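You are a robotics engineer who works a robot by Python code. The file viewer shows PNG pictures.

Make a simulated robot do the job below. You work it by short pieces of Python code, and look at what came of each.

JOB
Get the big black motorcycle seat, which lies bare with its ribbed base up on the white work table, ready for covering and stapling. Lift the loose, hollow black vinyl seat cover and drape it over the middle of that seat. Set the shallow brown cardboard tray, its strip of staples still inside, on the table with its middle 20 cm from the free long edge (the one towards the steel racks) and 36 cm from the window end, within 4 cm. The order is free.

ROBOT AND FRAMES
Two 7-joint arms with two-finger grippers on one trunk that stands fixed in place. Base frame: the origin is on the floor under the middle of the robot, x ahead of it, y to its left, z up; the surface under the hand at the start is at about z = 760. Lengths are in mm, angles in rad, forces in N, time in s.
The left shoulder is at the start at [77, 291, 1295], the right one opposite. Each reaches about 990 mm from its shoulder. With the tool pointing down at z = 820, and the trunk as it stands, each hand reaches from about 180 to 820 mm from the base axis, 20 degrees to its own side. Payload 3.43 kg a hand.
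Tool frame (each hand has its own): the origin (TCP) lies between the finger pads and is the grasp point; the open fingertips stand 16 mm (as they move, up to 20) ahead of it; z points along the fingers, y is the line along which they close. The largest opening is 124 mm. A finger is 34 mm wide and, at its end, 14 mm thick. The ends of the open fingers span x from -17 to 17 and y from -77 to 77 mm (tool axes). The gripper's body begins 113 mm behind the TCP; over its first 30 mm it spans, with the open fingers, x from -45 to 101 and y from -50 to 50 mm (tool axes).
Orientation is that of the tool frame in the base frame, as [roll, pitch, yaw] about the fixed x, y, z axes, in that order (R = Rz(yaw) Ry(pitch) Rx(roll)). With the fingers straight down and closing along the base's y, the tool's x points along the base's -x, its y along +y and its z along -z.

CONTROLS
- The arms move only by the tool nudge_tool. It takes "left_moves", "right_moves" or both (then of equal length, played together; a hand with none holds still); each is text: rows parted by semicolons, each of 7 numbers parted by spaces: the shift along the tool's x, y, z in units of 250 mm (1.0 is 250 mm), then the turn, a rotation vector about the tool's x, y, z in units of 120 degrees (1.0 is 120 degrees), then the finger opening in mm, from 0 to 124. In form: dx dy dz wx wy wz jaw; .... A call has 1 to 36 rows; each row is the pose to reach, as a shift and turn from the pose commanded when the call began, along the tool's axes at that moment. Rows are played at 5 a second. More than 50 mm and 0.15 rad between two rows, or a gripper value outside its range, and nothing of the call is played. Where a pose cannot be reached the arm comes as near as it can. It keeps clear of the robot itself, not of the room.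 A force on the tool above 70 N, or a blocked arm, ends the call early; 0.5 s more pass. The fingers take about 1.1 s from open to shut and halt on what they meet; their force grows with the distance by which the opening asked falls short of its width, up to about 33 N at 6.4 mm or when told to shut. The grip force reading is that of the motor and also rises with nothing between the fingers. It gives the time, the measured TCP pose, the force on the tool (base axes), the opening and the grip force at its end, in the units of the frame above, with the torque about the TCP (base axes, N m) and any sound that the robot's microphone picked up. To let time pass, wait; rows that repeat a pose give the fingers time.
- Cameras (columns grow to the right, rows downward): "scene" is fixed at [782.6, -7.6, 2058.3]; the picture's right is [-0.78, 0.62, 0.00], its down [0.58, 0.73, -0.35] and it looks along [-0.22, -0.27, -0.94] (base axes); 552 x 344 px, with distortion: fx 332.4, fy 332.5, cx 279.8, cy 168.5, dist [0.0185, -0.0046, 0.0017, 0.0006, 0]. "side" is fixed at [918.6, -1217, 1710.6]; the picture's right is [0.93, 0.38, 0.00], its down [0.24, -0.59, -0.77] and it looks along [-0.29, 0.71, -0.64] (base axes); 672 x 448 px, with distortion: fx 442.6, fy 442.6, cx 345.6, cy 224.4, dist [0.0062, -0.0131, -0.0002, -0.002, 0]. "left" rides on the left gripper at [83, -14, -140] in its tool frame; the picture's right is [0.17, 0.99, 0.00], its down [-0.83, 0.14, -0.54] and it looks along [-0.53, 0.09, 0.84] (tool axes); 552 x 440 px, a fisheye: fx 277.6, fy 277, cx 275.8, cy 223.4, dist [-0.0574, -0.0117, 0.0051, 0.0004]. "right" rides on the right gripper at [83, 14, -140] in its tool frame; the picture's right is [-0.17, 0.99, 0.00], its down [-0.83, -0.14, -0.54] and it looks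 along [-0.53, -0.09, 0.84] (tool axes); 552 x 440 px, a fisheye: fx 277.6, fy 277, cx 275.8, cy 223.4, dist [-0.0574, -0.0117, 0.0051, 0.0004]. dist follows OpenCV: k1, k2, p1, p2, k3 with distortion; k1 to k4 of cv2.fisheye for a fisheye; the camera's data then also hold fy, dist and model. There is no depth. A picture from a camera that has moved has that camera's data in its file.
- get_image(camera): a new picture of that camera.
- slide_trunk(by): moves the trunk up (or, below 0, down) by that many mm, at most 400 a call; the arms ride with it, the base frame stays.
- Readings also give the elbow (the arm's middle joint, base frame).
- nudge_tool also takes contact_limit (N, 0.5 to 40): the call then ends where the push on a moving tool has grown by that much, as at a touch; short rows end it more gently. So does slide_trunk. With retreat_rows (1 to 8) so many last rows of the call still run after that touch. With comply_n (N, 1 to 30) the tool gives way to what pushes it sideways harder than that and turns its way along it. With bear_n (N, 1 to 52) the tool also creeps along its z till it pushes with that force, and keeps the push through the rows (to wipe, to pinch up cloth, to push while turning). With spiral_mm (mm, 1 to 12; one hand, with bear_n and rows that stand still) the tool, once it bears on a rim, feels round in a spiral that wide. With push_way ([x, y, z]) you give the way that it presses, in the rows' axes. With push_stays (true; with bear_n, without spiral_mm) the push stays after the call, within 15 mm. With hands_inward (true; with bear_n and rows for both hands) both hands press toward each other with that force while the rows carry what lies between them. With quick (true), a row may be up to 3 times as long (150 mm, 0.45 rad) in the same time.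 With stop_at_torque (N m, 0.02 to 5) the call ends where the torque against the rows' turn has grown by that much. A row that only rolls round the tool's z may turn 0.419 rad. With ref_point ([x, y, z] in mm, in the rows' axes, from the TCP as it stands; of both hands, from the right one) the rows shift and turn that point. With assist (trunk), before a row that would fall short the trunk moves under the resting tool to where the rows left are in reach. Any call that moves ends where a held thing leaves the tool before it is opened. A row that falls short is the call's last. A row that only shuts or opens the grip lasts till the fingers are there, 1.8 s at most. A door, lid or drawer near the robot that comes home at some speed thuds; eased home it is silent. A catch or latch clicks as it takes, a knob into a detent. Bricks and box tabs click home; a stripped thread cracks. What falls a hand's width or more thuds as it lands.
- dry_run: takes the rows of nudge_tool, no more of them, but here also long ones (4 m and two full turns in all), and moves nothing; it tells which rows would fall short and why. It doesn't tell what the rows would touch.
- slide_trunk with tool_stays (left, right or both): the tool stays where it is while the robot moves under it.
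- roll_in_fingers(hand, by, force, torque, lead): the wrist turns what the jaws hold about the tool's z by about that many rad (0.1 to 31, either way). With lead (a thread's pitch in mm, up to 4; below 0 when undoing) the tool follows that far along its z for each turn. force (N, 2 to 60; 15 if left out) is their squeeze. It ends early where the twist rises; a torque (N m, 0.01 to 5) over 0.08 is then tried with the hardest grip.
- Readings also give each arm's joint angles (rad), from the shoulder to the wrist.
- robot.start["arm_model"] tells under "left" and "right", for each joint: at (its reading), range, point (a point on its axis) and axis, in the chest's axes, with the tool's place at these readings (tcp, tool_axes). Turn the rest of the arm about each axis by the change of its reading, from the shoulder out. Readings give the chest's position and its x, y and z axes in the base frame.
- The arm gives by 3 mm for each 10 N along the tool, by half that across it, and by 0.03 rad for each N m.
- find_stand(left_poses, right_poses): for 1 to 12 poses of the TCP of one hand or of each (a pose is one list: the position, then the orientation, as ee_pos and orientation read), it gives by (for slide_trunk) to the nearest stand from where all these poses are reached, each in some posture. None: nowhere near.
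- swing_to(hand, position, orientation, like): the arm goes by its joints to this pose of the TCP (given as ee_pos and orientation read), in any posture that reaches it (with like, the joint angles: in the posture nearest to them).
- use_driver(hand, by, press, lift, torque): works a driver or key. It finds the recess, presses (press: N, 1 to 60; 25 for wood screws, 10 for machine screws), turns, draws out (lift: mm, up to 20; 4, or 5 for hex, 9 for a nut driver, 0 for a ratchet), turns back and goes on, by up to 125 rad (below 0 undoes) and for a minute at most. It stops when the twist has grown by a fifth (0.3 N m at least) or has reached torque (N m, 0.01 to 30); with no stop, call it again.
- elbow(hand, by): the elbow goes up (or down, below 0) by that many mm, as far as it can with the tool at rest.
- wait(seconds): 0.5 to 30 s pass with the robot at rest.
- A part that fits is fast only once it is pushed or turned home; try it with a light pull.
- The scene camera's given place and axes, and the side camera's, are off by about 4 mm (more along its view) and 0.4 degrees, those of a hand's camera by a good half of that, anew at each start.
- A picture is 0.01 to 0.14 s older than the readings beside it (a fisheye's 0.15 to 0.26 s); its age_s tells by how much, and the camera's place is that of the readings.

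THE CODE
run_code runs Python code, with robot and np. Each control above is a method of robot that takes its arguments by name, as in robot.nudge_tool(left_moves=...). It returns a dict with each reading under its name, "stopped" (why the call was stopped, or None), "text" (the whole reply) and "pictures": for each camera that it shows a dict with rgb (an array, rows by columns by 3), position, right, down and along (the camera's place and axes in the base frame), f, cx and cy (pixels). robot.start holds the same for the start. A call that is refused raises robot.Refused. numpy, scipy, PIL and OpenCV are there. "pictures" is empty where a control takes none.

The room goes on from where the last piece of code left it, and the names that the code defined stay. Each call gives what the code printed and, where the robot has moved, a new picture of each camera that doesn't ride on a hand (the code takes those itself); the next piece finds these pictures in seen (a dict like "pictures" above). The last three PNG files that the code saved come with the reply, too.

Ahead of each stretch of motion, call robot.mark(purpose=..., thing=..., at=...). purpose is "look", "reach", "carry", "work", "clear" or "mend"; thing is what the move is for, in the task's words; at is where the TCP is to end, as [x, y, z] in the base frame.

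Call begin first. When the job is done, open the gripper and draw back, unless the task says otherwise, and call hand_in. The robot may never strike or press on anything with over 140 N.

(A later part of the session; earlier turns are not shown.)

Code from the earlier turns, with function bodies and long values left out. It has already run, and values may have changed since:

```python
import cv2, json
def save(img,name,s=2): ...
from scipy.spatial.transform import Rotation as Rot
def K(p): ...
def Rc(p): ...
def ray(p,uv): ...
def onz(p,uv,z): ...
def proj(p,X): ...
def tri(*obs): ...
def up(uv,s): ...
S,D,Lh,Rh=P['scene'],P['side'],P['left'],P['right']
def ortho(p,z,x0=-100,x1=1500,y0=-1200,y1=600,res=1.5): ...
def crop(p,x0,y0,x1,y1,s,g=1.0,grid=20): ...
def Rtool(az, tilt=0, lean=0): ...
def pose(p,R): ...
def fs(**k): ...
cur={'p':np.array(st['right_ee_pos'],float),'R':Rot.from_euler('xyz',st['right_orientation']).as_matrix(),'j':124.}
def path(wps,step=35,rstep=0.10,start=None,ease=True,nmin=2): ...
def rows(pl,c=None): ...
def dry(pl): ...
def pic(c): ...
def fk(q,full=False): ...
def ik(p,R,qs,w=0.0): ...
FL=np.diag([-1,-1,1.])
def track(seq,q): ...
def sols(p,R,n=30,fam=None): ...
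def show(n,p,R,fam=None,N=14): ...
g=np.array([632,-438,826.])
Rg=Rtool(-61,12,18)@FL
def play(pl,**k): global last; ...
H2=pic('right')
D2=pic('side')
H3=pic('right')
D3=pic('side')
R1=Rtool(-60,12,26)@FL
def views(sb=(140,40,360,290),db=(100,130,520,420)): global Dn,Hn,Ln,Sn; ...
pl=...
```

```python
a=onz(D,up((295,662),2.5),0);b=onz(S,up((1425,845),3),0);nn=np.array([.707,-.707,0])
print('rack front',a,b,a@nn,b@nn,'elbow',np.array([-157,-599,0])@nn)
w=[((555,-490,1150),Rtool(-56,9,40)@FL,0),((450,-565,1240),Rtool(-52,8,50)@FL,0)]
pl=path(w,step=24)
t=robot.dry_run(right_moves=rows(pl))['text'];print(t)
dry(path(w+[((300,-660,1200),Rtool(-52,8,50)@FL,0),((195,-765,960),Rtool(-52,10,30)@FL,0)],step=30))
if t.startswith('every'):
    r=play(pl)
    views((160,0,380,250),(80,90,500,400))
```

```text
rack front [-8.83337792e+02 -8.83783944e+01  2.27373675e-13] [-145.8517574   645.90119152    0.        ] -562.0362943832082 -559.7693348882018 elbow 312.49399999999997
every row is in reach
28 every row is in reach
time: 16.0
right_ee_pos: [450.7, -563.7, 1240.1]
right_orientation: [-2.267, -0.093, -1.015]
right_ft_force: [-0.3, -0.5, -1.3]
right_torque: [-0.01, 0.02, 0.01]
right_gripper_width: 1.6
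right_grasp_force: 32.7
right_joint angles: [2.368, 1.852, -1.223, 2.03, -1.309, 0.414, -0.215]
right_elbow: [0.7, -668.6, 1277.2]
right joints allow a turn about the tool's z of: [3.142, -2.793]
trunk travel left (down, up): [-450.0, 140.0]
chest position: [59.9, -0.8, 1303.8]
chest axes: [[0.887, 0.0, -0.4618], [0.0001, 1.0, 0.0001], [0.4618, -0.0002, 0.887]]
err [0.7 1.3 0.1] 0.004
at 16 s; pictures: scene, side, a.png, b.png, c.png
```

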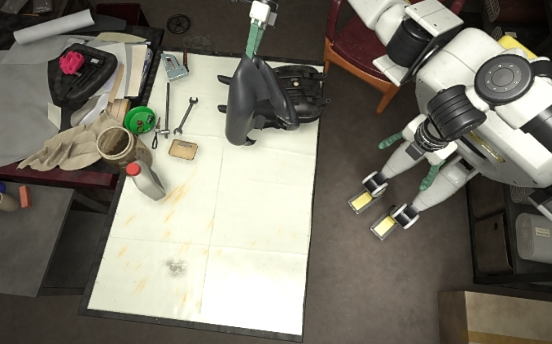

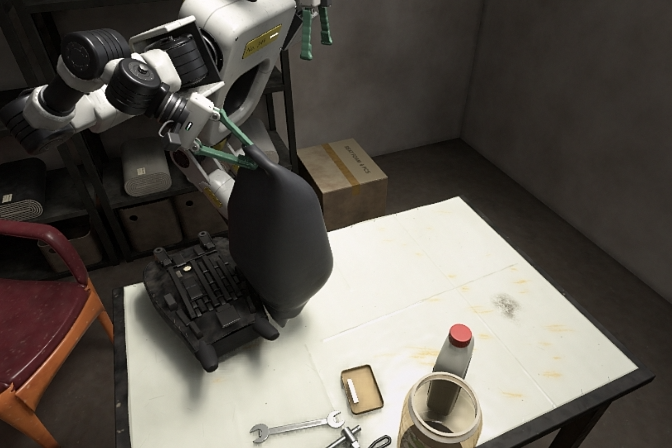

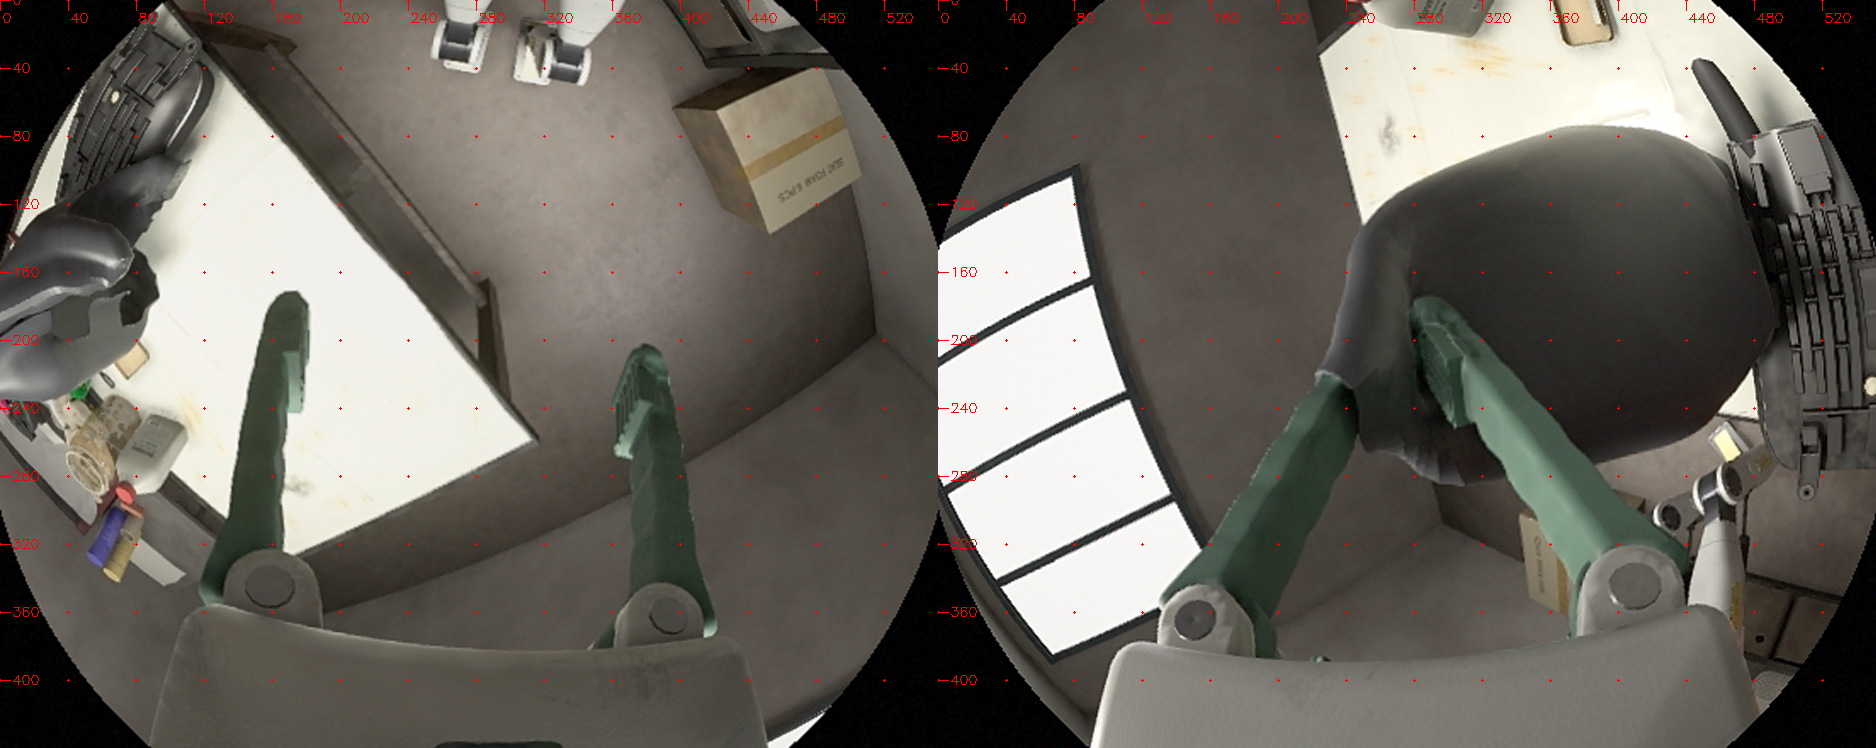

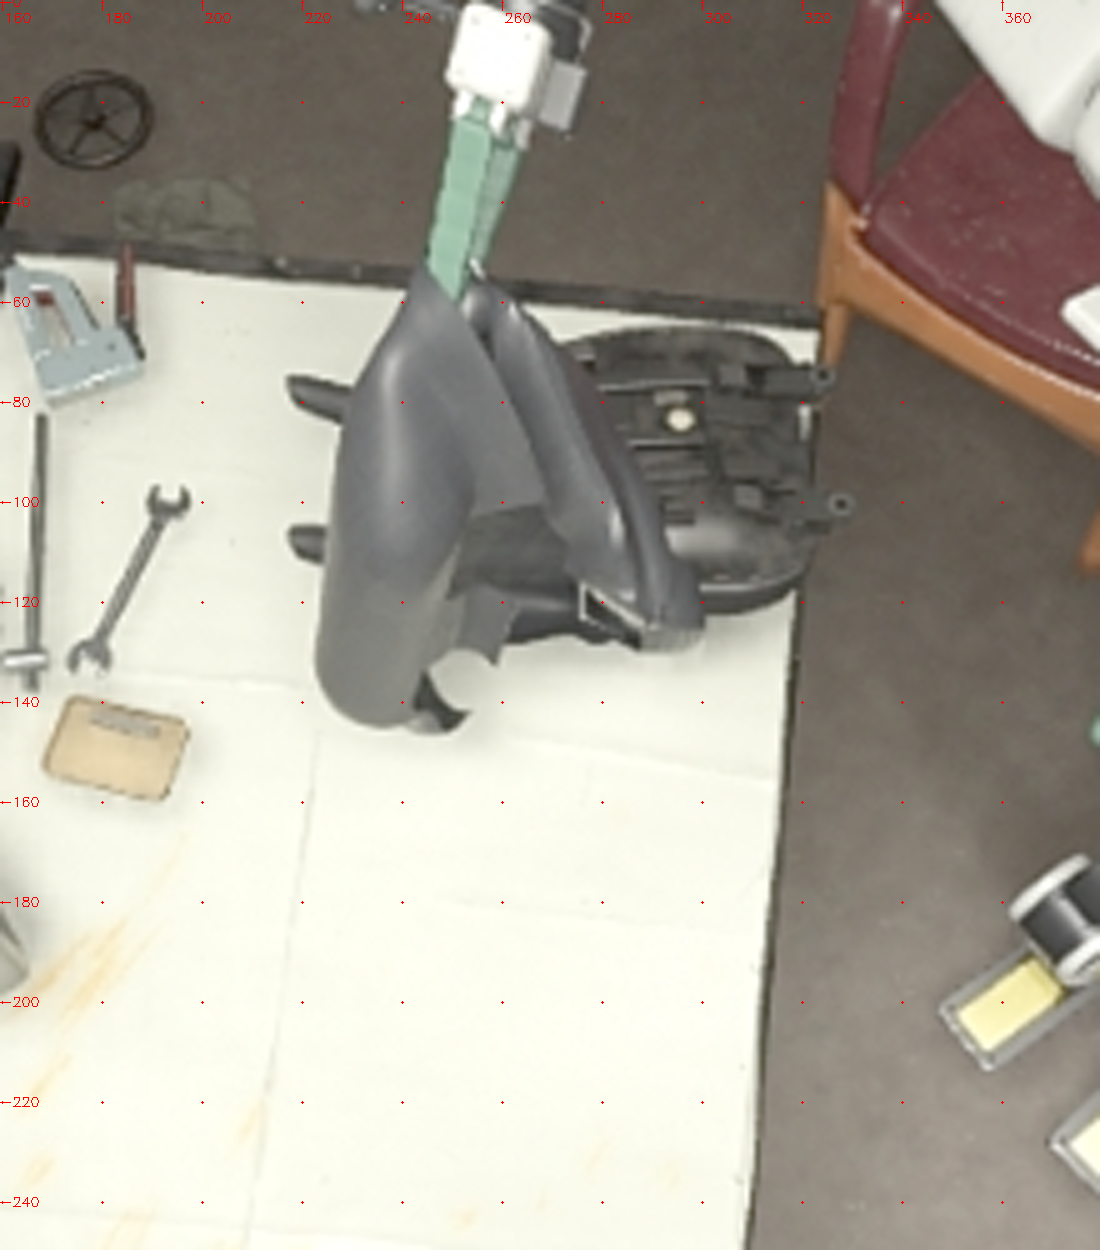

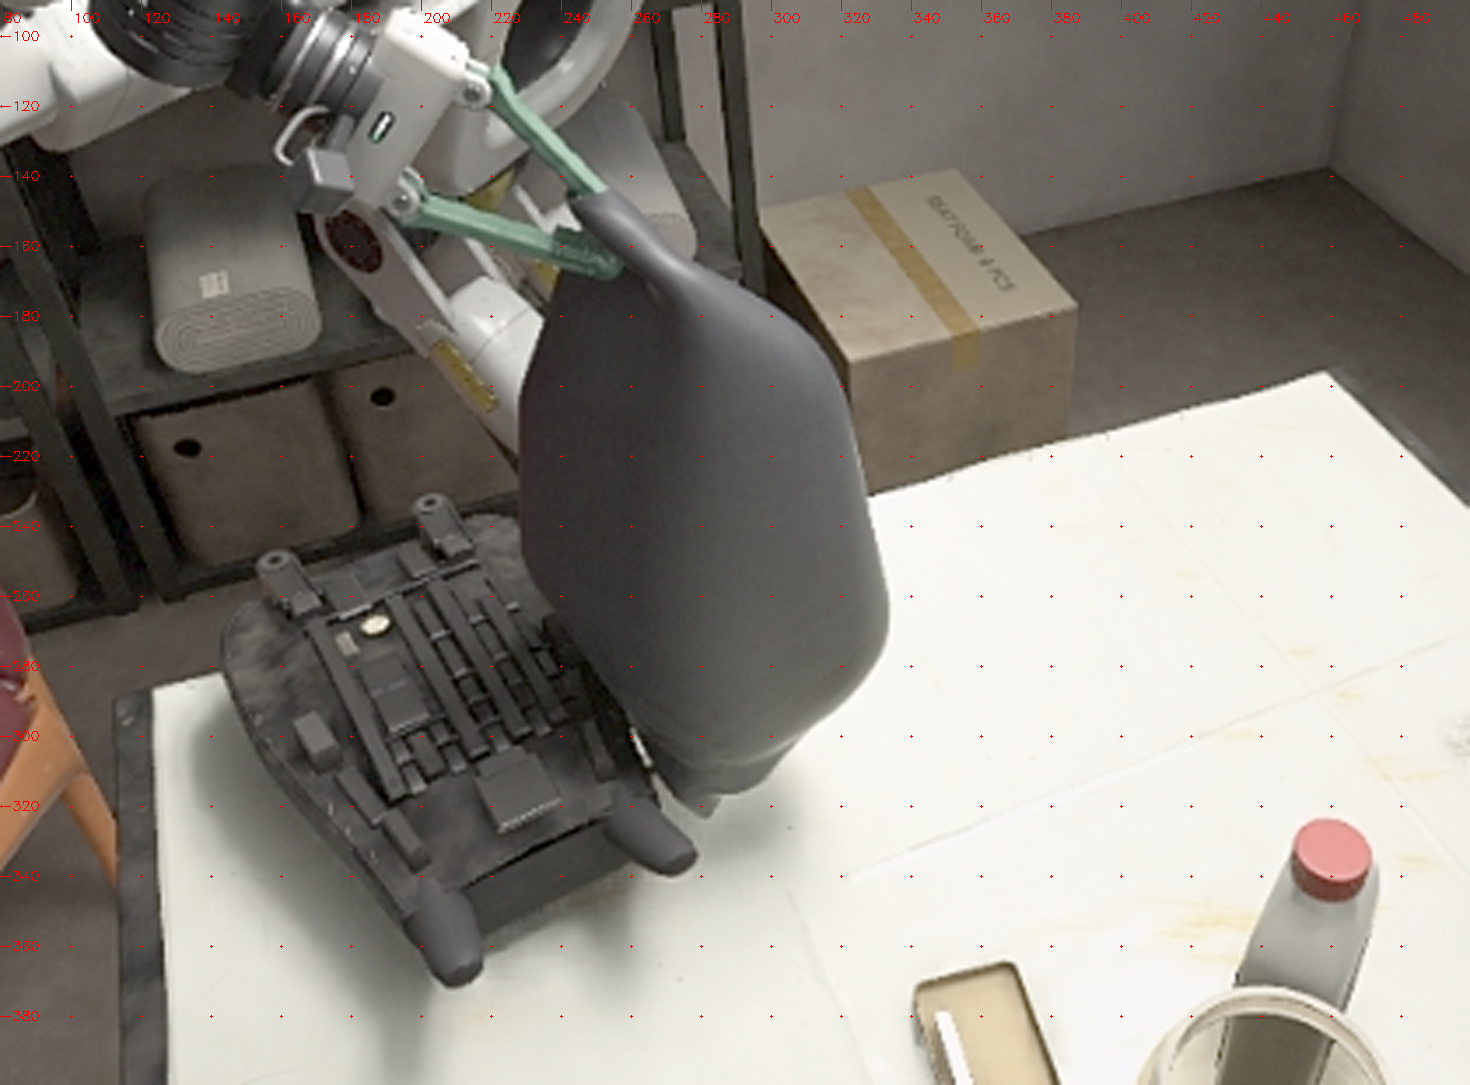

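```python
save(crop(Ln,0,60,160,260,6,0.6,10),'a.png',1)
for z in (800,820,840,860,880,900):
    X=onz(Dn,(281,323),z);print(z,X.round(),proj(Ln,X).round(),proj(Sn,X).round())
for z in (800,820,840,860,880,900):
    X=onz(Ln,(111,95),z);print(z,X.round(),proj(Dn,X).round(),proj(Sn,X).round())
# visual hull
def pm(p,poly):
    m=np.zeros(p['rgb'].shape[:2],np.uint8);cv2.fillPoly(m,[np.array(poly,np.int32)],1);return m
mD=pm(Dn,[(242,147),(253,144),(280,167),(305,180),(320,200),(333,265),(328,283),(305,300),(293,315),(281,323),(268,312),(258,293),(240,268),(229,248),(228,205),(240,172)])
mS=pm(Sn,[(244,53),(258,55),(276,78),(300,122),(297,130),(260,128),(252,143),(246,146),(230,143),(223,130),(227,95),(234,72)])
mL=pm(Ln,[(0,138),(25,122),(50,116),(75,98),(100,92),(112,95),(106,112),(84,140),(93,173),(82,190),(45,228),(20,236),(0,232)])
G=np.stack(np.meshgrid(np.arange(250,750,8.),np.arange(-750,-250,8.),np.arange(770,1100,10.),indexing='ij'),-1).reshape(-1,3)
ok=np.ones(len(G),bool)
for p,m in ((Dn,mD),(Sn,mS),(Ln,mL)):
    u=proj(p,G).round().astype(int);u[:,0]=u[:,0].clip(0,m.shape[1]-1);u[:,1]=u[:,1].clip(0,m.shape[0]-1);ok&=m[u[:,1],u[:,0]]>0
V=G[ok]
import matplotlib
```

```text
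800 [ 499. -623.  800.] [ 74. 146.] [242. 126.]
820 [ 508. -636.  820.] [ 68. 151.] [238. 123.]
840 [ 517. -649.  840.] [ 62. 156.] [234. 120.]
860 [ 527. -662.  860.] [ 56. 161.] [229. 116.]
880 [ 536. -675.  880.] [ 50. 167.] [225. 113.]
900 [ 545. -689.  900.] [ 44. 172.] [220. 109.]
800 [ 352. -473.  800.] [261. 268.] [291. 132.]
820 [ 350. -460.  820.] [262. 260.] [294. 131.]
840 [ 347. -446.  840.] [263. 252.] [297. 131.]
860 [ 344. -433.  860.] [263. 244.] [299. 131.]
880 [ 342. -420.  880.] [264. 235.] [302. 130.]
900 [ 339. -407.  900.] [265. 227.] [305. 130.]
Traceback (most recent call last):
  File "code19", line 18, in <module>
    import matplotlib
ModuleNotFoundError: No module named 'matplotlib'
at 16 s; pictures: a.png
```

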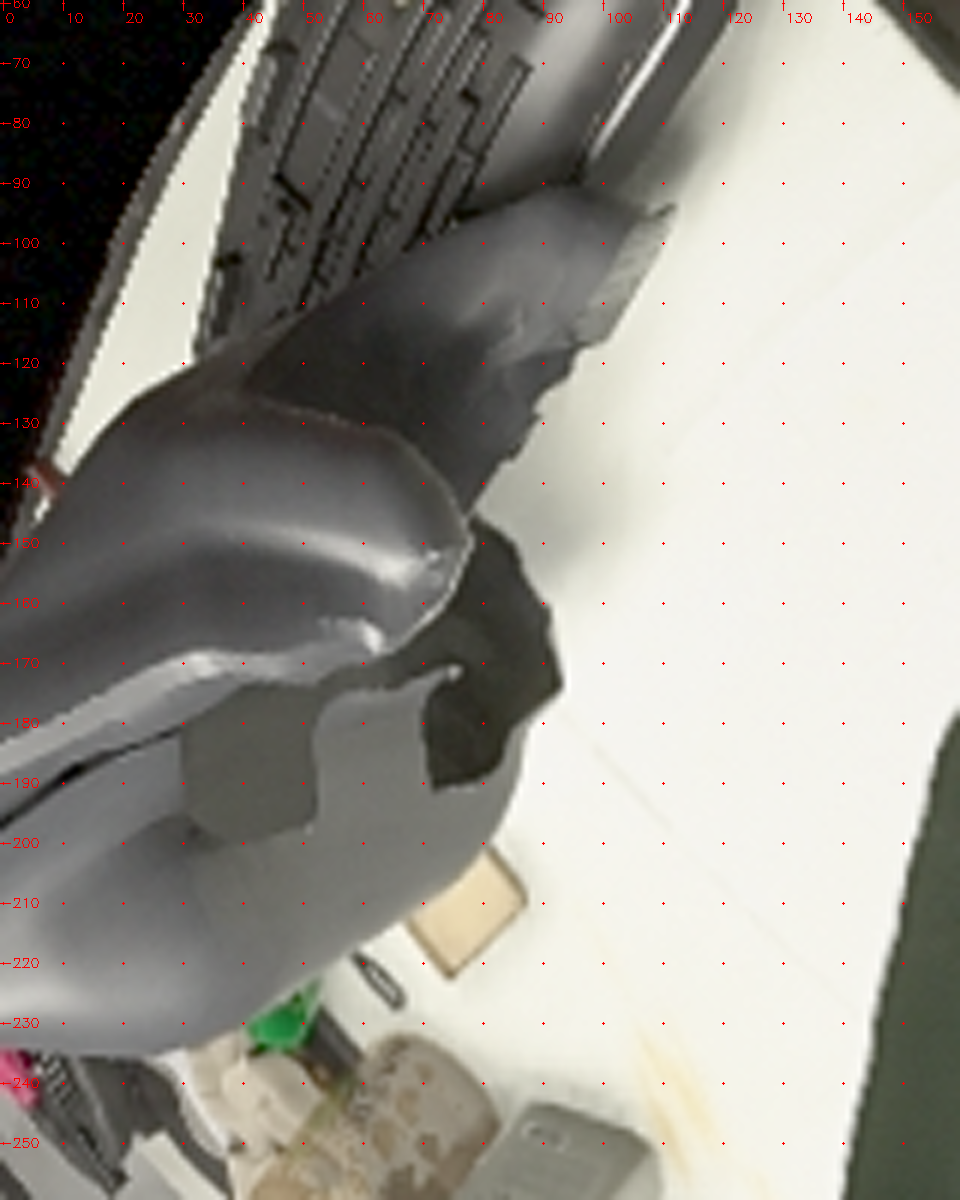

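```python
ims=[]
seat_poly=np.array([(105,-630),(140,-680),(250,-735),(387,-795),(459,-835),(420,-760),(470,-690),(543,-712),(487,-650),(380,-530),(260,-435),(205,-440)])
for z in (810,830,850,870,900,940,990,1050):
    im=np.full((500,450,3),255,np.uint8)
    T=lambda x,y:(int((-250-y)*0.75),int((720-x)*0.75))
    cv2.polylines(im,[np.array([T(*p) for p in seat_poly],np.int32)],True,(0,0,255),1)
    for x,y,_ in V[V[:,2]==z]: cv2.circle(im,T(x,y),3,(60,60,60),-1)
    cv2.circle(im,T(450,-565),5,(255,0,0),-1);cv2.circle(im,T(305,-640),5,(0,160,0),-1);cv2.putText(im,str(z),(10,25),0,0.8,(255,0,0),2);ims.append(im)
save(np.vstack([np.hstack(ims[:4]),np.hstack(ims[4:])]),'b.png',1)
```

```text
at 16 s; pictures: b.png
```

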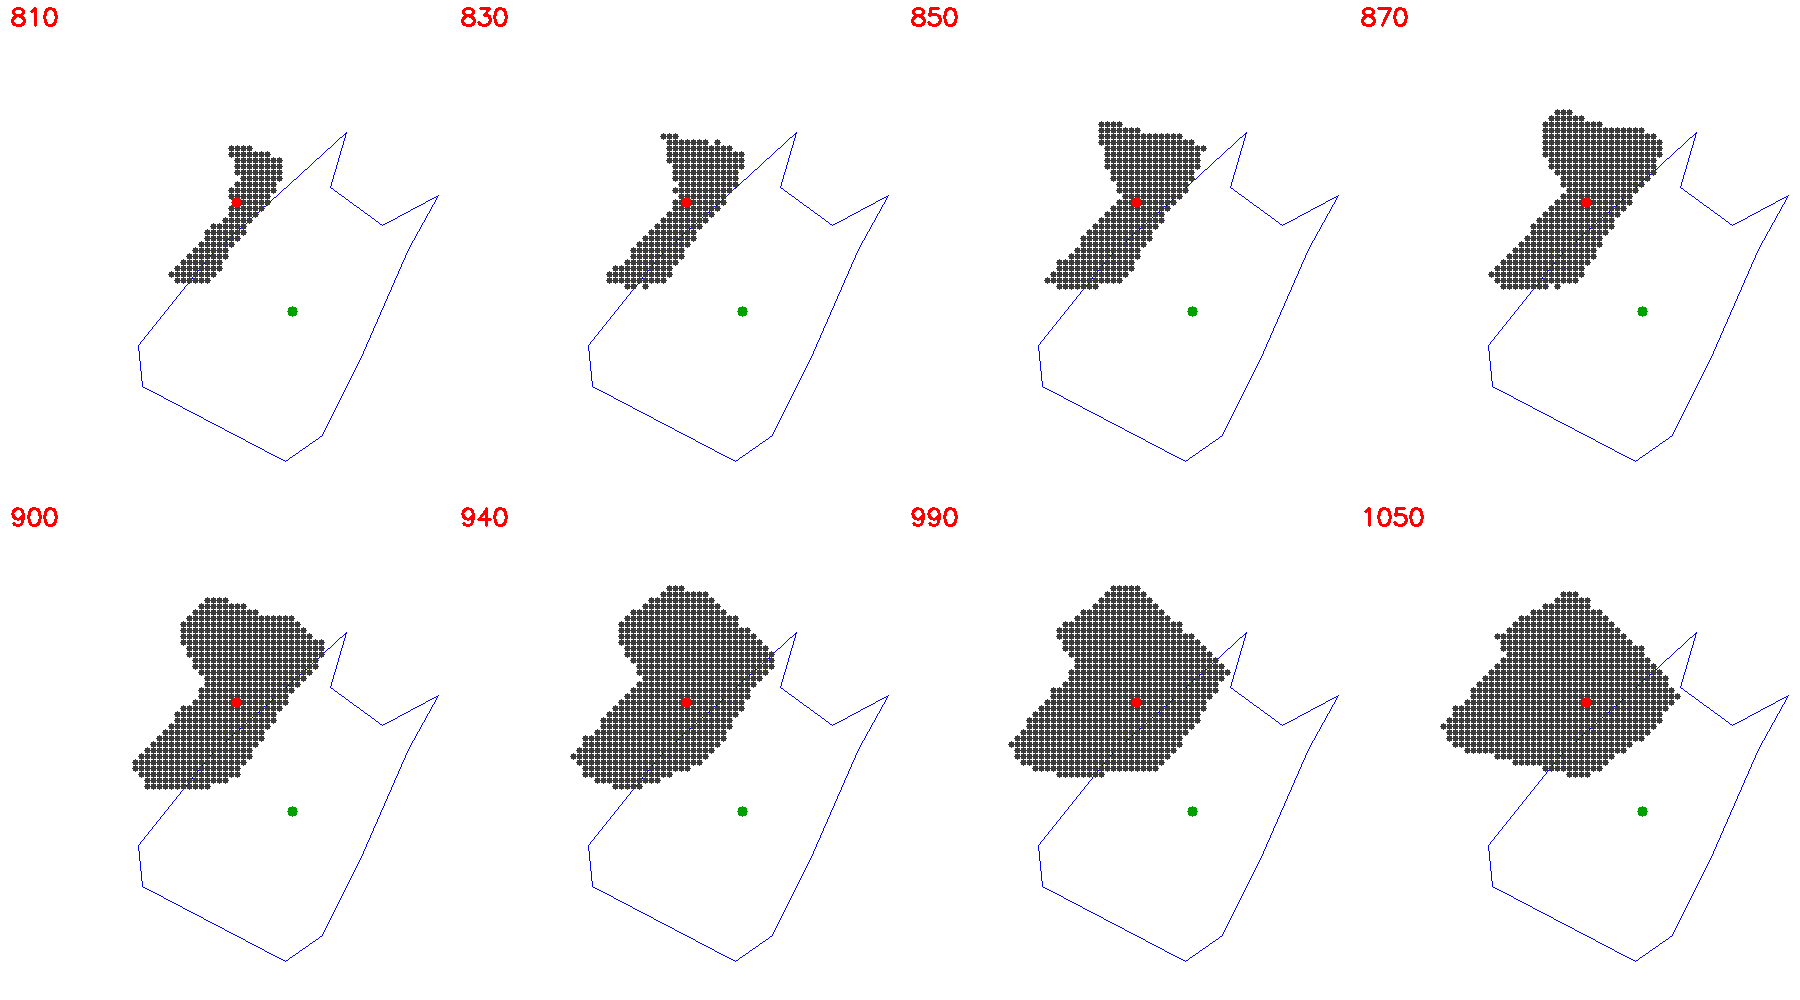

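```python
C=np.array([305,-640.]);U=np.array([.828,-.561]);Vv=np.array([.561,.828])
def sp(a,l,z): return np.r_[C+a*U+l*Vv,z]
w=[(sp(35,90,1245),Rtool(-49,8,52)@FL,0),(sp(15,-10,1190),Rtool(-47,8,52)@FL,0),(sp(12,-115,1080),Rtool(-46,8,48)@FL,0)]
robot.mark(purpose='carry',thing='black vinyl seat cover',at=sp(12,-175,950).tolist())
pl=path(w,step=20)
t=robot.dry_run(right_moves=rows(pl))['text'];print(t)
dry(path(w+[(sp(12,-180,940),Rtool(-46,8,40)@FL,0)],step=30))
if t.startswith('every'):
    r=play(pl)
    views((170,0,390,190),(60,130,400,400))
```

```text
every row is in reach
19 every row is in reach
time: 20.9
right_ee_pos: [250.2, -741.6, 1081.0]
right_orientation: [-2.303, -0.095, -0.91]
right_ft_force: [1.3, 0.0, -1.5]
right_torque: [0.0, -0.04, 0.0]
right_gripper_width: 1.6
right_grasp_force: 32.7
right_joint angles: [1.857, 2.197, -1.501, 1.531, -1.084, 0.89, -1.148]
right_elbow: [-120.1, -618.5, 1335.7]
right joints allow a turn about the tool's z of: [4.189, -3.142]
trunk travel left (down, up): [-450.0, 140.0]
chest position: [59.7, -0.7, 1303.9]
chest axes: [[0.8871, 0.0, -0.4615], [0.0, 1.0, 0.0001], [0.4615, -0.0001, 0.8871]]
err [-0.2  0.4  1. ] 0.006
at 21 s; pictures: scene, side, a.png, b.png, c.png
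```

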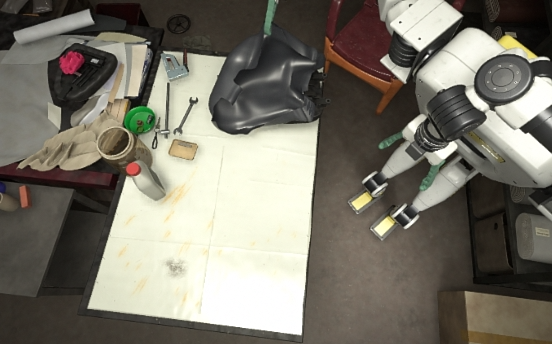

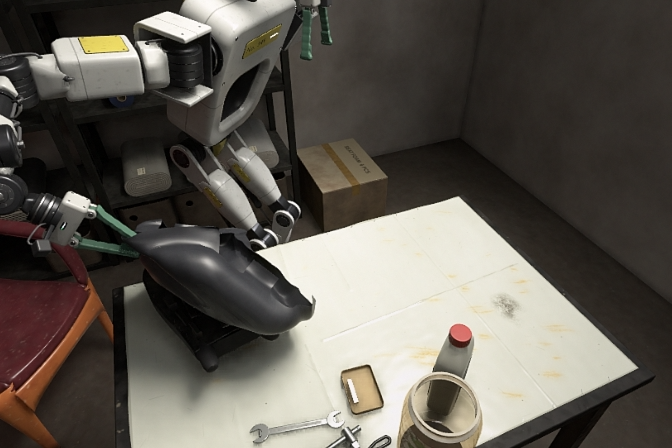

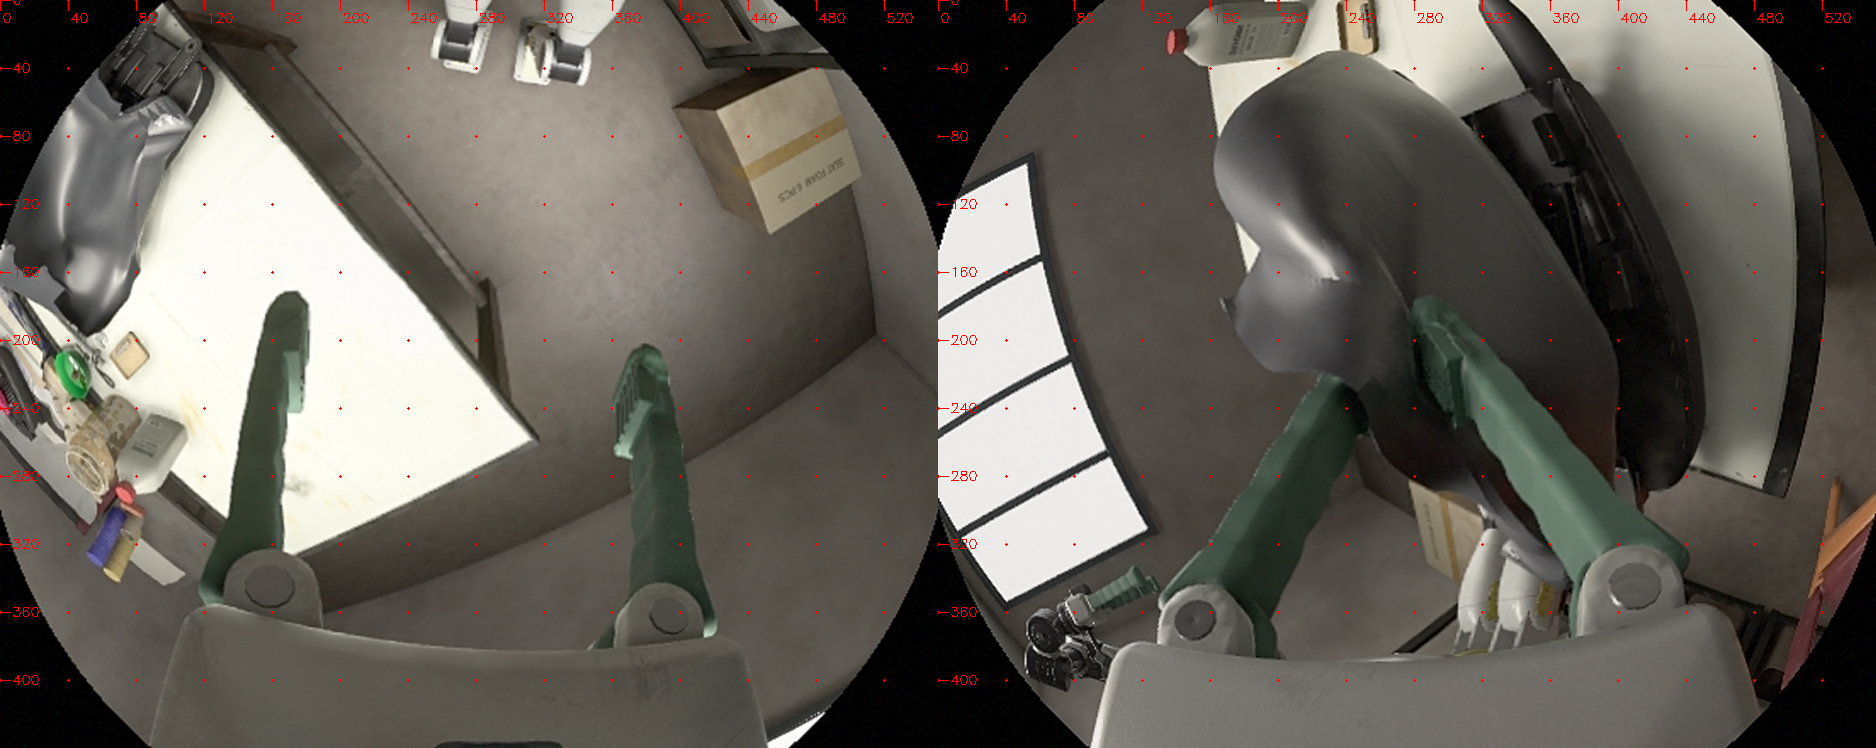

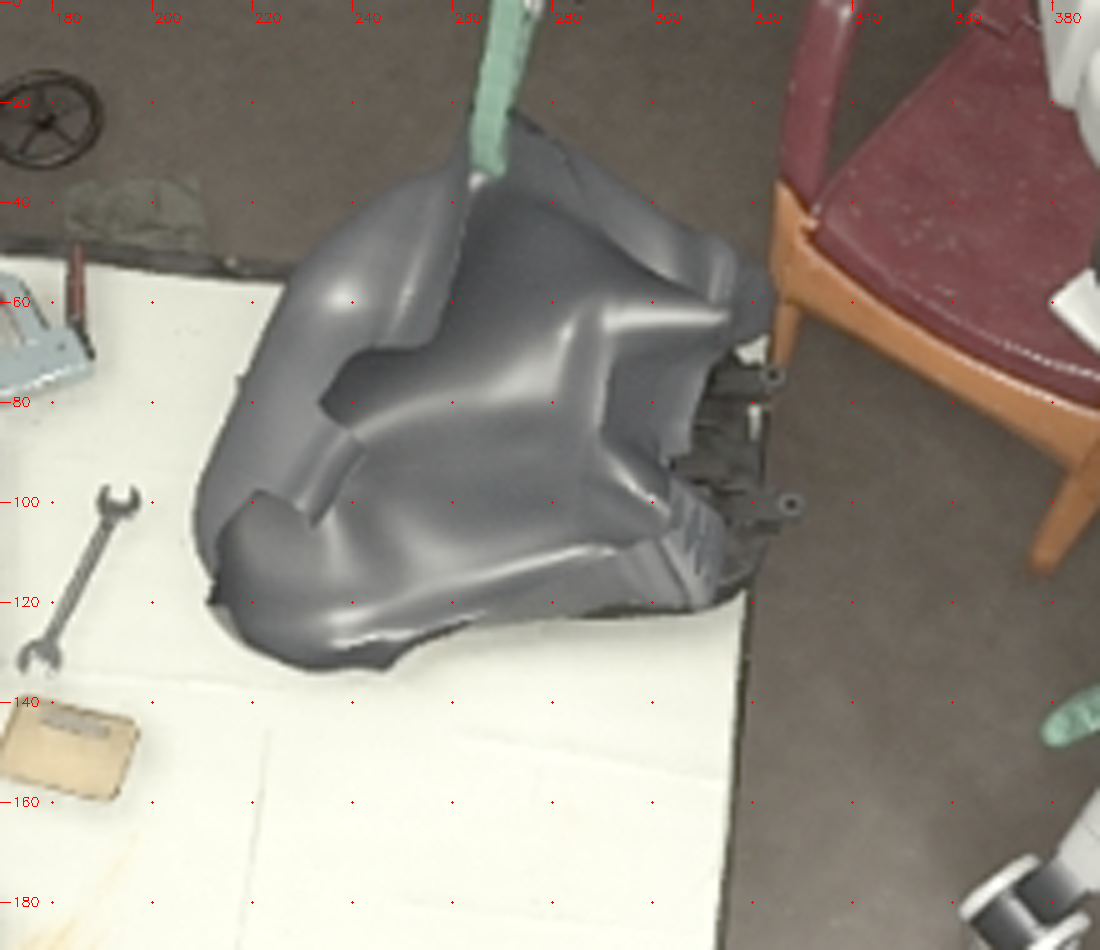

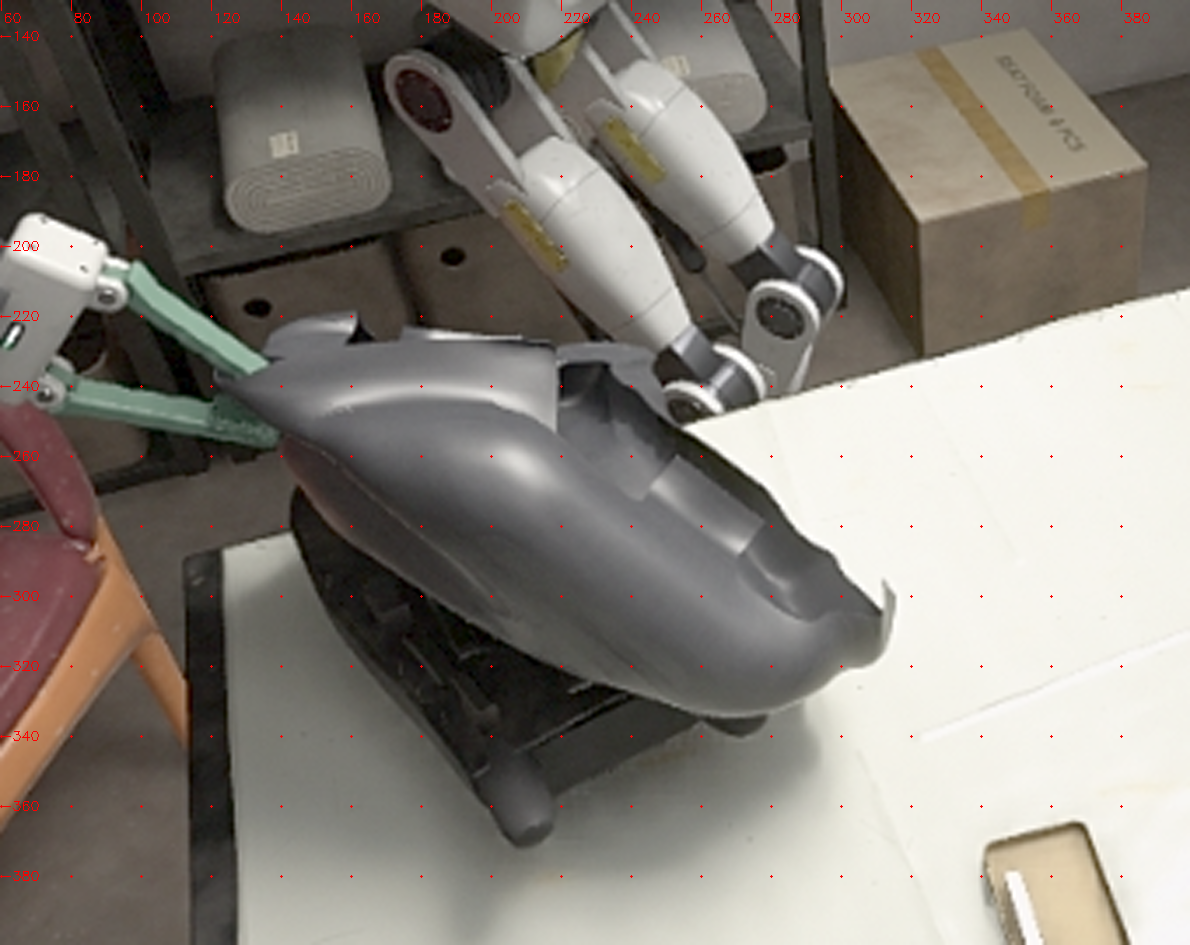

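```python
def sc(X): return np.array([(X[:2]-C)@U,(X[:2]-C)@Vv,X[2]]).round()
F={'lfl':((211,120),(312,296)),'tabR':((242.5,88.5),(253,260)),'tabL':((232,105),(278,280)),'lear_in':((303,103),(232,234)),'rear_in':((315,63),(161,219)),'rfl':((257,68),(219,228))}
c0=np.array([746,-314.]);u0=np.array([.651,-.759]);v0=np.array([.759,.651])
O={'lfl':(968,-384),'tabR':(877,-514),'tabL':(929,-470),'lear_in':(686,-83),'rear_in':(559,-213),'rfl':(775,-576)}
for k,(a,b) in F.items():
    X,e=tri((Sn,a),(Dn,b));o=np.array(O[k])-c0;print(k,X,e,sc(X),'rest',round(o@u0),round(o@v0))
```

```text
lfl [ 606.4 -637.5  961.8] [4.6, 4.6] [248. 171. 962.] rest 198 123
tabR [ 458.  -637.5 1021. ] [1.2, 1.2] [ 125.   88. 1021.] rest 237 -31
tabL [ 515.1 -632.9  973.9] [0.4, 0.4] [170. 124. 974.] rest 238 37
lear_in [ 285.8 -492.3  927.1] [4.6, 4.6] [-99. 112. 927.] rest -214 105
rear_in [ 153.9 -576.6  995.3] [6.6, 6.6] [-161.  -32.  995.] rest -198 -76
rfl [ 385.4 -635.5 1087.4] [2.5, 2.5] [  64.   49. 1087.] rest 218 -149
at 21 s; pictures: none, as the robot has not moved
```

```python
w=[(sp(-22,-172,1020),Rtool(-48,8,46)@FL,0),(sp(-42,-200,935),Rtool(-50,8,42)@FL,0)]
robot.mark(purpose='carry',thing='black vinyl seat cover',at=w[-1][0].tolist())
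pl=path(w,step=18)
t=robot.dry_run(right_moves=rows(pl))['text'];print(t)
if t.startswith('every'):
    r=play(pl)
    views((170,0,390,190),(30,150,370,420))
```

```text
every row is in reach
time: 24.4
right_ee_pos: [159.6, -783.0, 934.6]
right_orientation: [-2.405, -0.104, -0.966]
right_ft_force: [0.5, 0.2, -0.6]
right_torque: [0.0, -0.05, -0.03]
right_gripper_width: 1.6
right_grasp_force: 33.0
right_joint angles: [1.986, 2.201, -1.941, 1.339, -0.922, 0.848, -1.363]
right_elbow: [-126.9, -621.0, 1294.9]
right joints allow a turn about the tool's z of: [4.538, -2.967]
trunk travel left (down, up): [-450.0, 140.0]
chest position: [59.8, -0.0, 1302.3]
chest axes: [[0.8861, -0.0001, -0.4635], [0.0, 1.0, -0.0001], [0.4635, 0.0, 0.8861]]
err [ 1.6 -1.  -0.4] 0.001
at 25 s; pictures: scene, side, a.png, b.png, c.png
```

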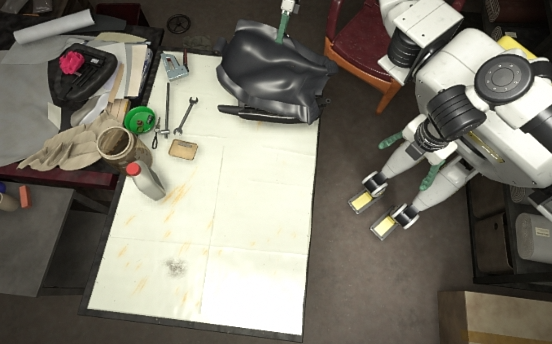

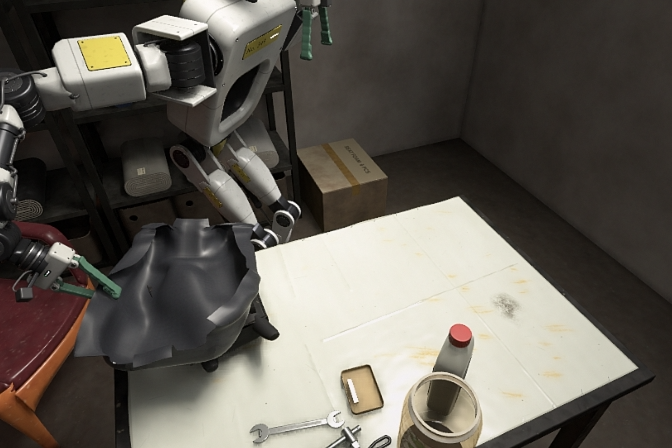

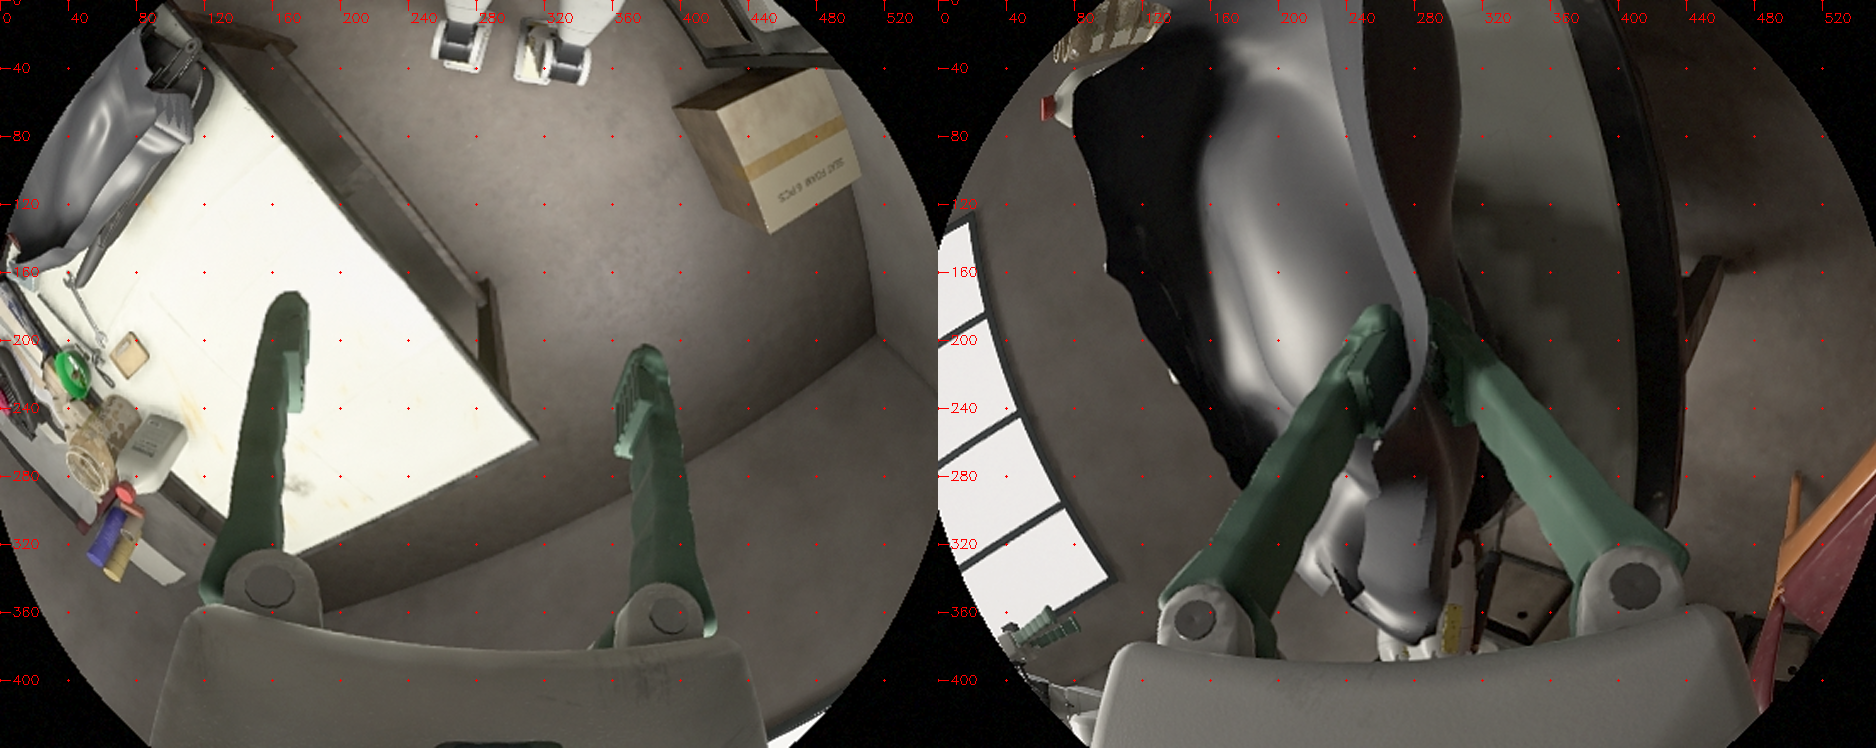

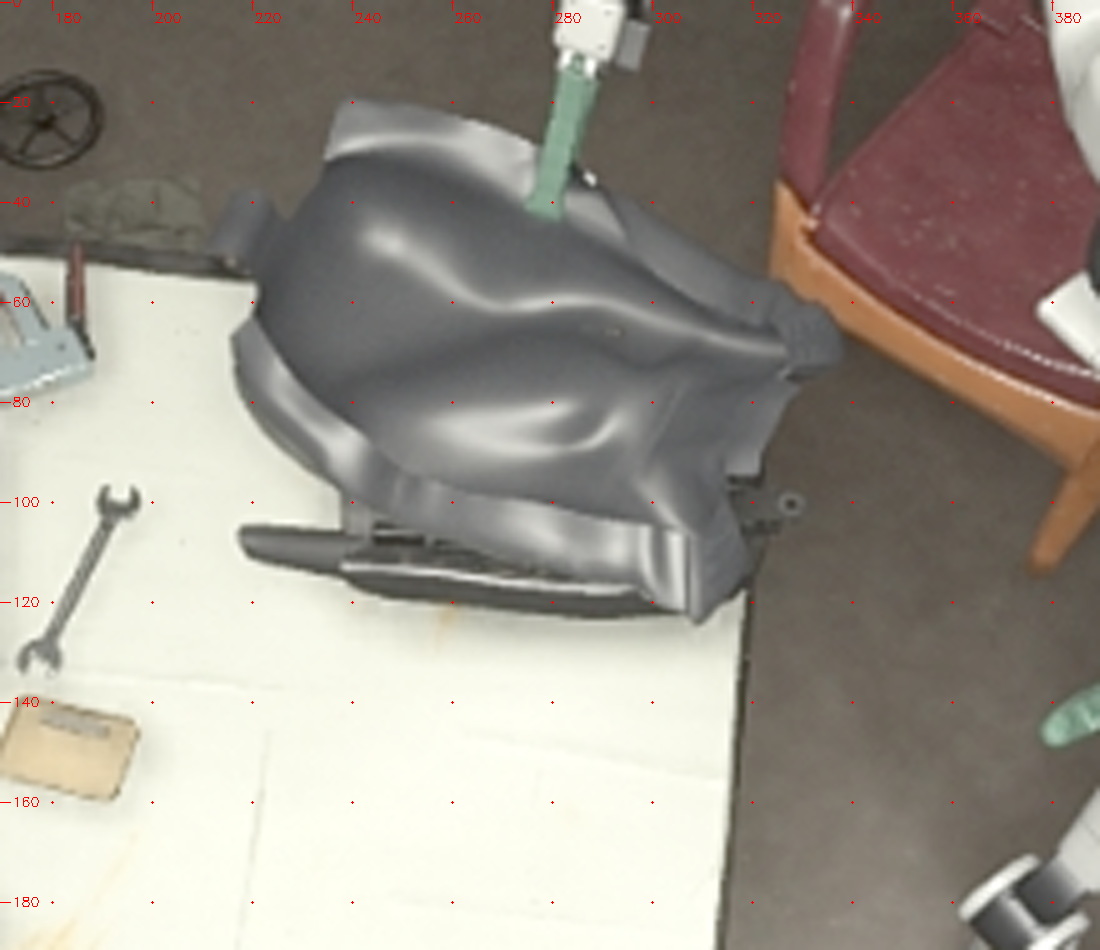

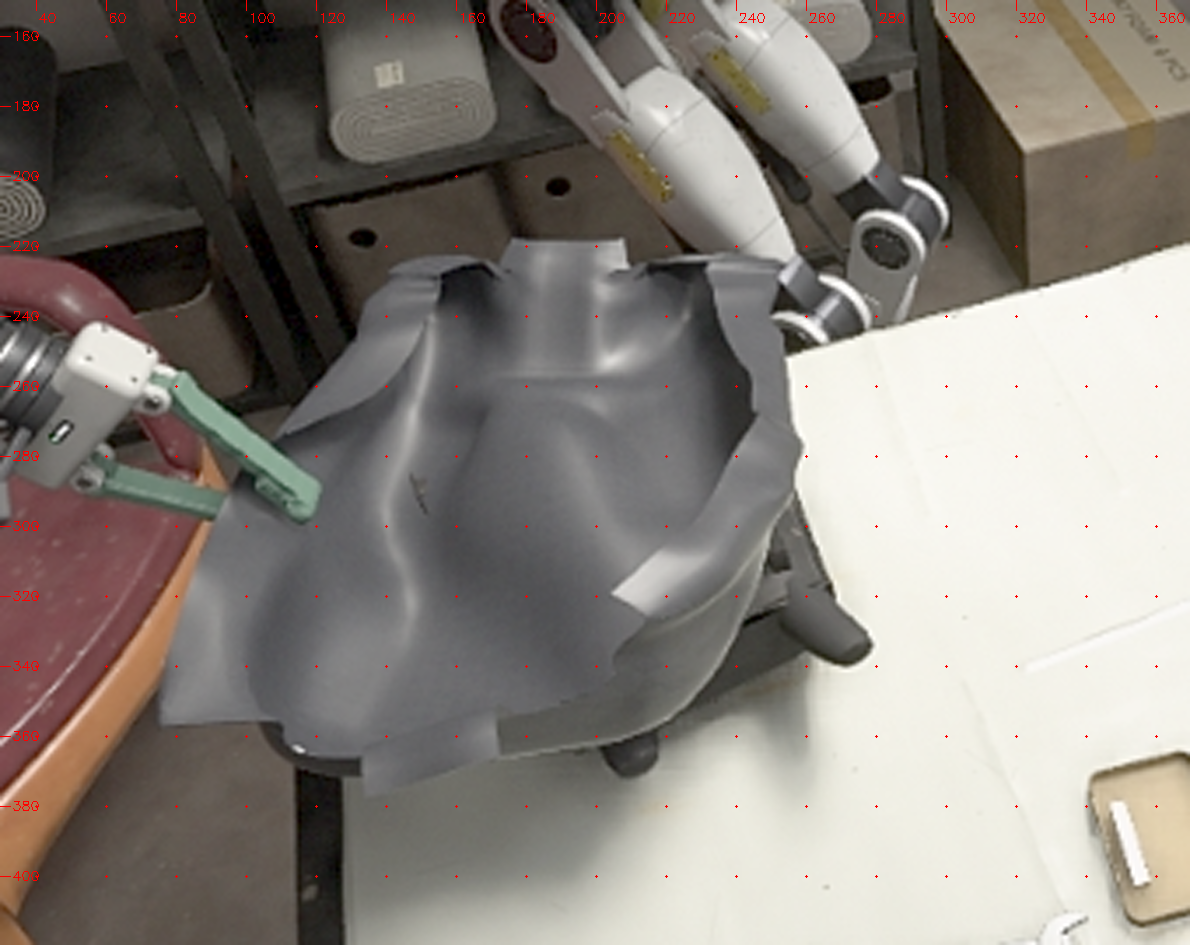

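```python
O.update(ntabR=(578,-177),ntabL=(638,-119),rfl_in=(802,-529),lear=(721,-29))
def fit(F):
    A=[];B=[]
    for k,(a,b) in F.items():
        X,e=tri((Sn,a),(Dn,b));o=np.array(O[k])-c0;print(k,X,e,sc(X),'rest',round(o@u0),round(o@v0));A.append([o@u0,o@v0]);B.append(sc(X)[:2])
    A=np.array(A);B=np.array(B);a=A-A.mean(0);b=B-B.mean(0)
    th=np.arctan2((a[:,0]*b[:,1]-a[:,1]*b[:,0]).sum(),(a*b).sum());R2=np.array([[np.cos(th),-np.sin(th)],[np.sin(th),np.cos(th)]])
    print('yaw',np.degrees(th),'centre',B.mean(0)-R2@A.mean(0))
fit({'lfl':((216,67.5),(214,325.5)),'tabR':((219,37),(134,376.5)),'tabL':((210,50),(172,365)),'lear_in':((307,106),(232,224)),'rear_in':((327,69),(155,227.5)),'rfl':((238,19.5),(75,356.5)),'ntabR':((330.5,76),(176,218)),'ntabL':((321.5,94),(208,218)),'lear':((309,124),(253,225))})
```

```text
lfl [ 467.  -801.1  986.6] [3.1, 3.1] [225. -43. 987.] rest 198 123
tabR [ 368.2 -938.9  953.3] [3.9, 3.9] [ 220. -212.  953.] rest 237 -31
tabL [ 434.4 -898.1  968.6] [1.2, 1.2] [ 252. -141.  969.] rest 238 37
lear_in [ 280.8 -469.9  939.8] [2.1, 2.1] [-115.  127.  940.] rest -214 105
rear_in [  97.9 -557.   933.6] [7.4, 7.4] [-218.  -47.  934.] rest -198 -76
rfl [ 253.7 -954.3  971.1] [2.8, 2.8] [ 134. -289.  971.] rest 218 -149
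ntabR [ 126.3 -512.2  947. ] [0.8, 0.8] [-220.    6.  947.] rest -213 -38
ntabL [ 204.5 -474.4  941.8] [0.5, 0.5] [-176.   81.  942.] rest -218 45
lear [ 310.5 -417.8  905.4] [2.6, 2.6] [-120.  187.  905.] rest -233 167
yaw -27.202422301679732 centre [  7.1972149  -64.34368934]
at 25 s; pictures: none, as the robot has not moved
```

```python
w=[(sp(-22,-175,965),Rtool(-43,8,42)@FL,0),(sp(8,-140,965),Rtool(-32,8,42)@FL,0)]
robot.mark(purpose='carry',thing='black vinyl seat cover',at=w[-1][0].tolist())
pl=path(w,step=12,rstep=0.05)
t=robot.dry_run(right_moves=rows(pl))['text'];print(t)
if t.startswith('every'):
    r=play(pl)
    views((170,0,390,190),(30,150,370,420))
```

```text
every row is in reach
time: 27.1
right_ee_pos: [233.8, -761.2, 963.7]
right_orientation: [-2.405, -0.1, -0.652]
right_ft_force: [0.4, 0.5, 0.3]
right_torque: [0.0, 0.04, -0.04]
right_gripper_width: 1.6
right_grasp_force: 32.6
right_joint angles: [1.705, 1.967, -1.752, 1.274, -0.974, 1.004, -1.51]
right_elbow: [-38.1, -657.5, 1329.1]
right joints allow a turn about the tool's z of: [4.712, -2.967]
trunk travel left (down, up): [-450.0, 140.0]
chest position: [60.0, -0.1, 1302.3]
chest axes: [[0.886, -0.0001, -0.4636], [0.0001, 1.0, 0.0], [0.4636, -0.0001, 0.886]]
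err [ 0.7 -0.8 -1.3] 0.004
at 27 s; pictures: scene, side, a.png, b.png, c.png
```

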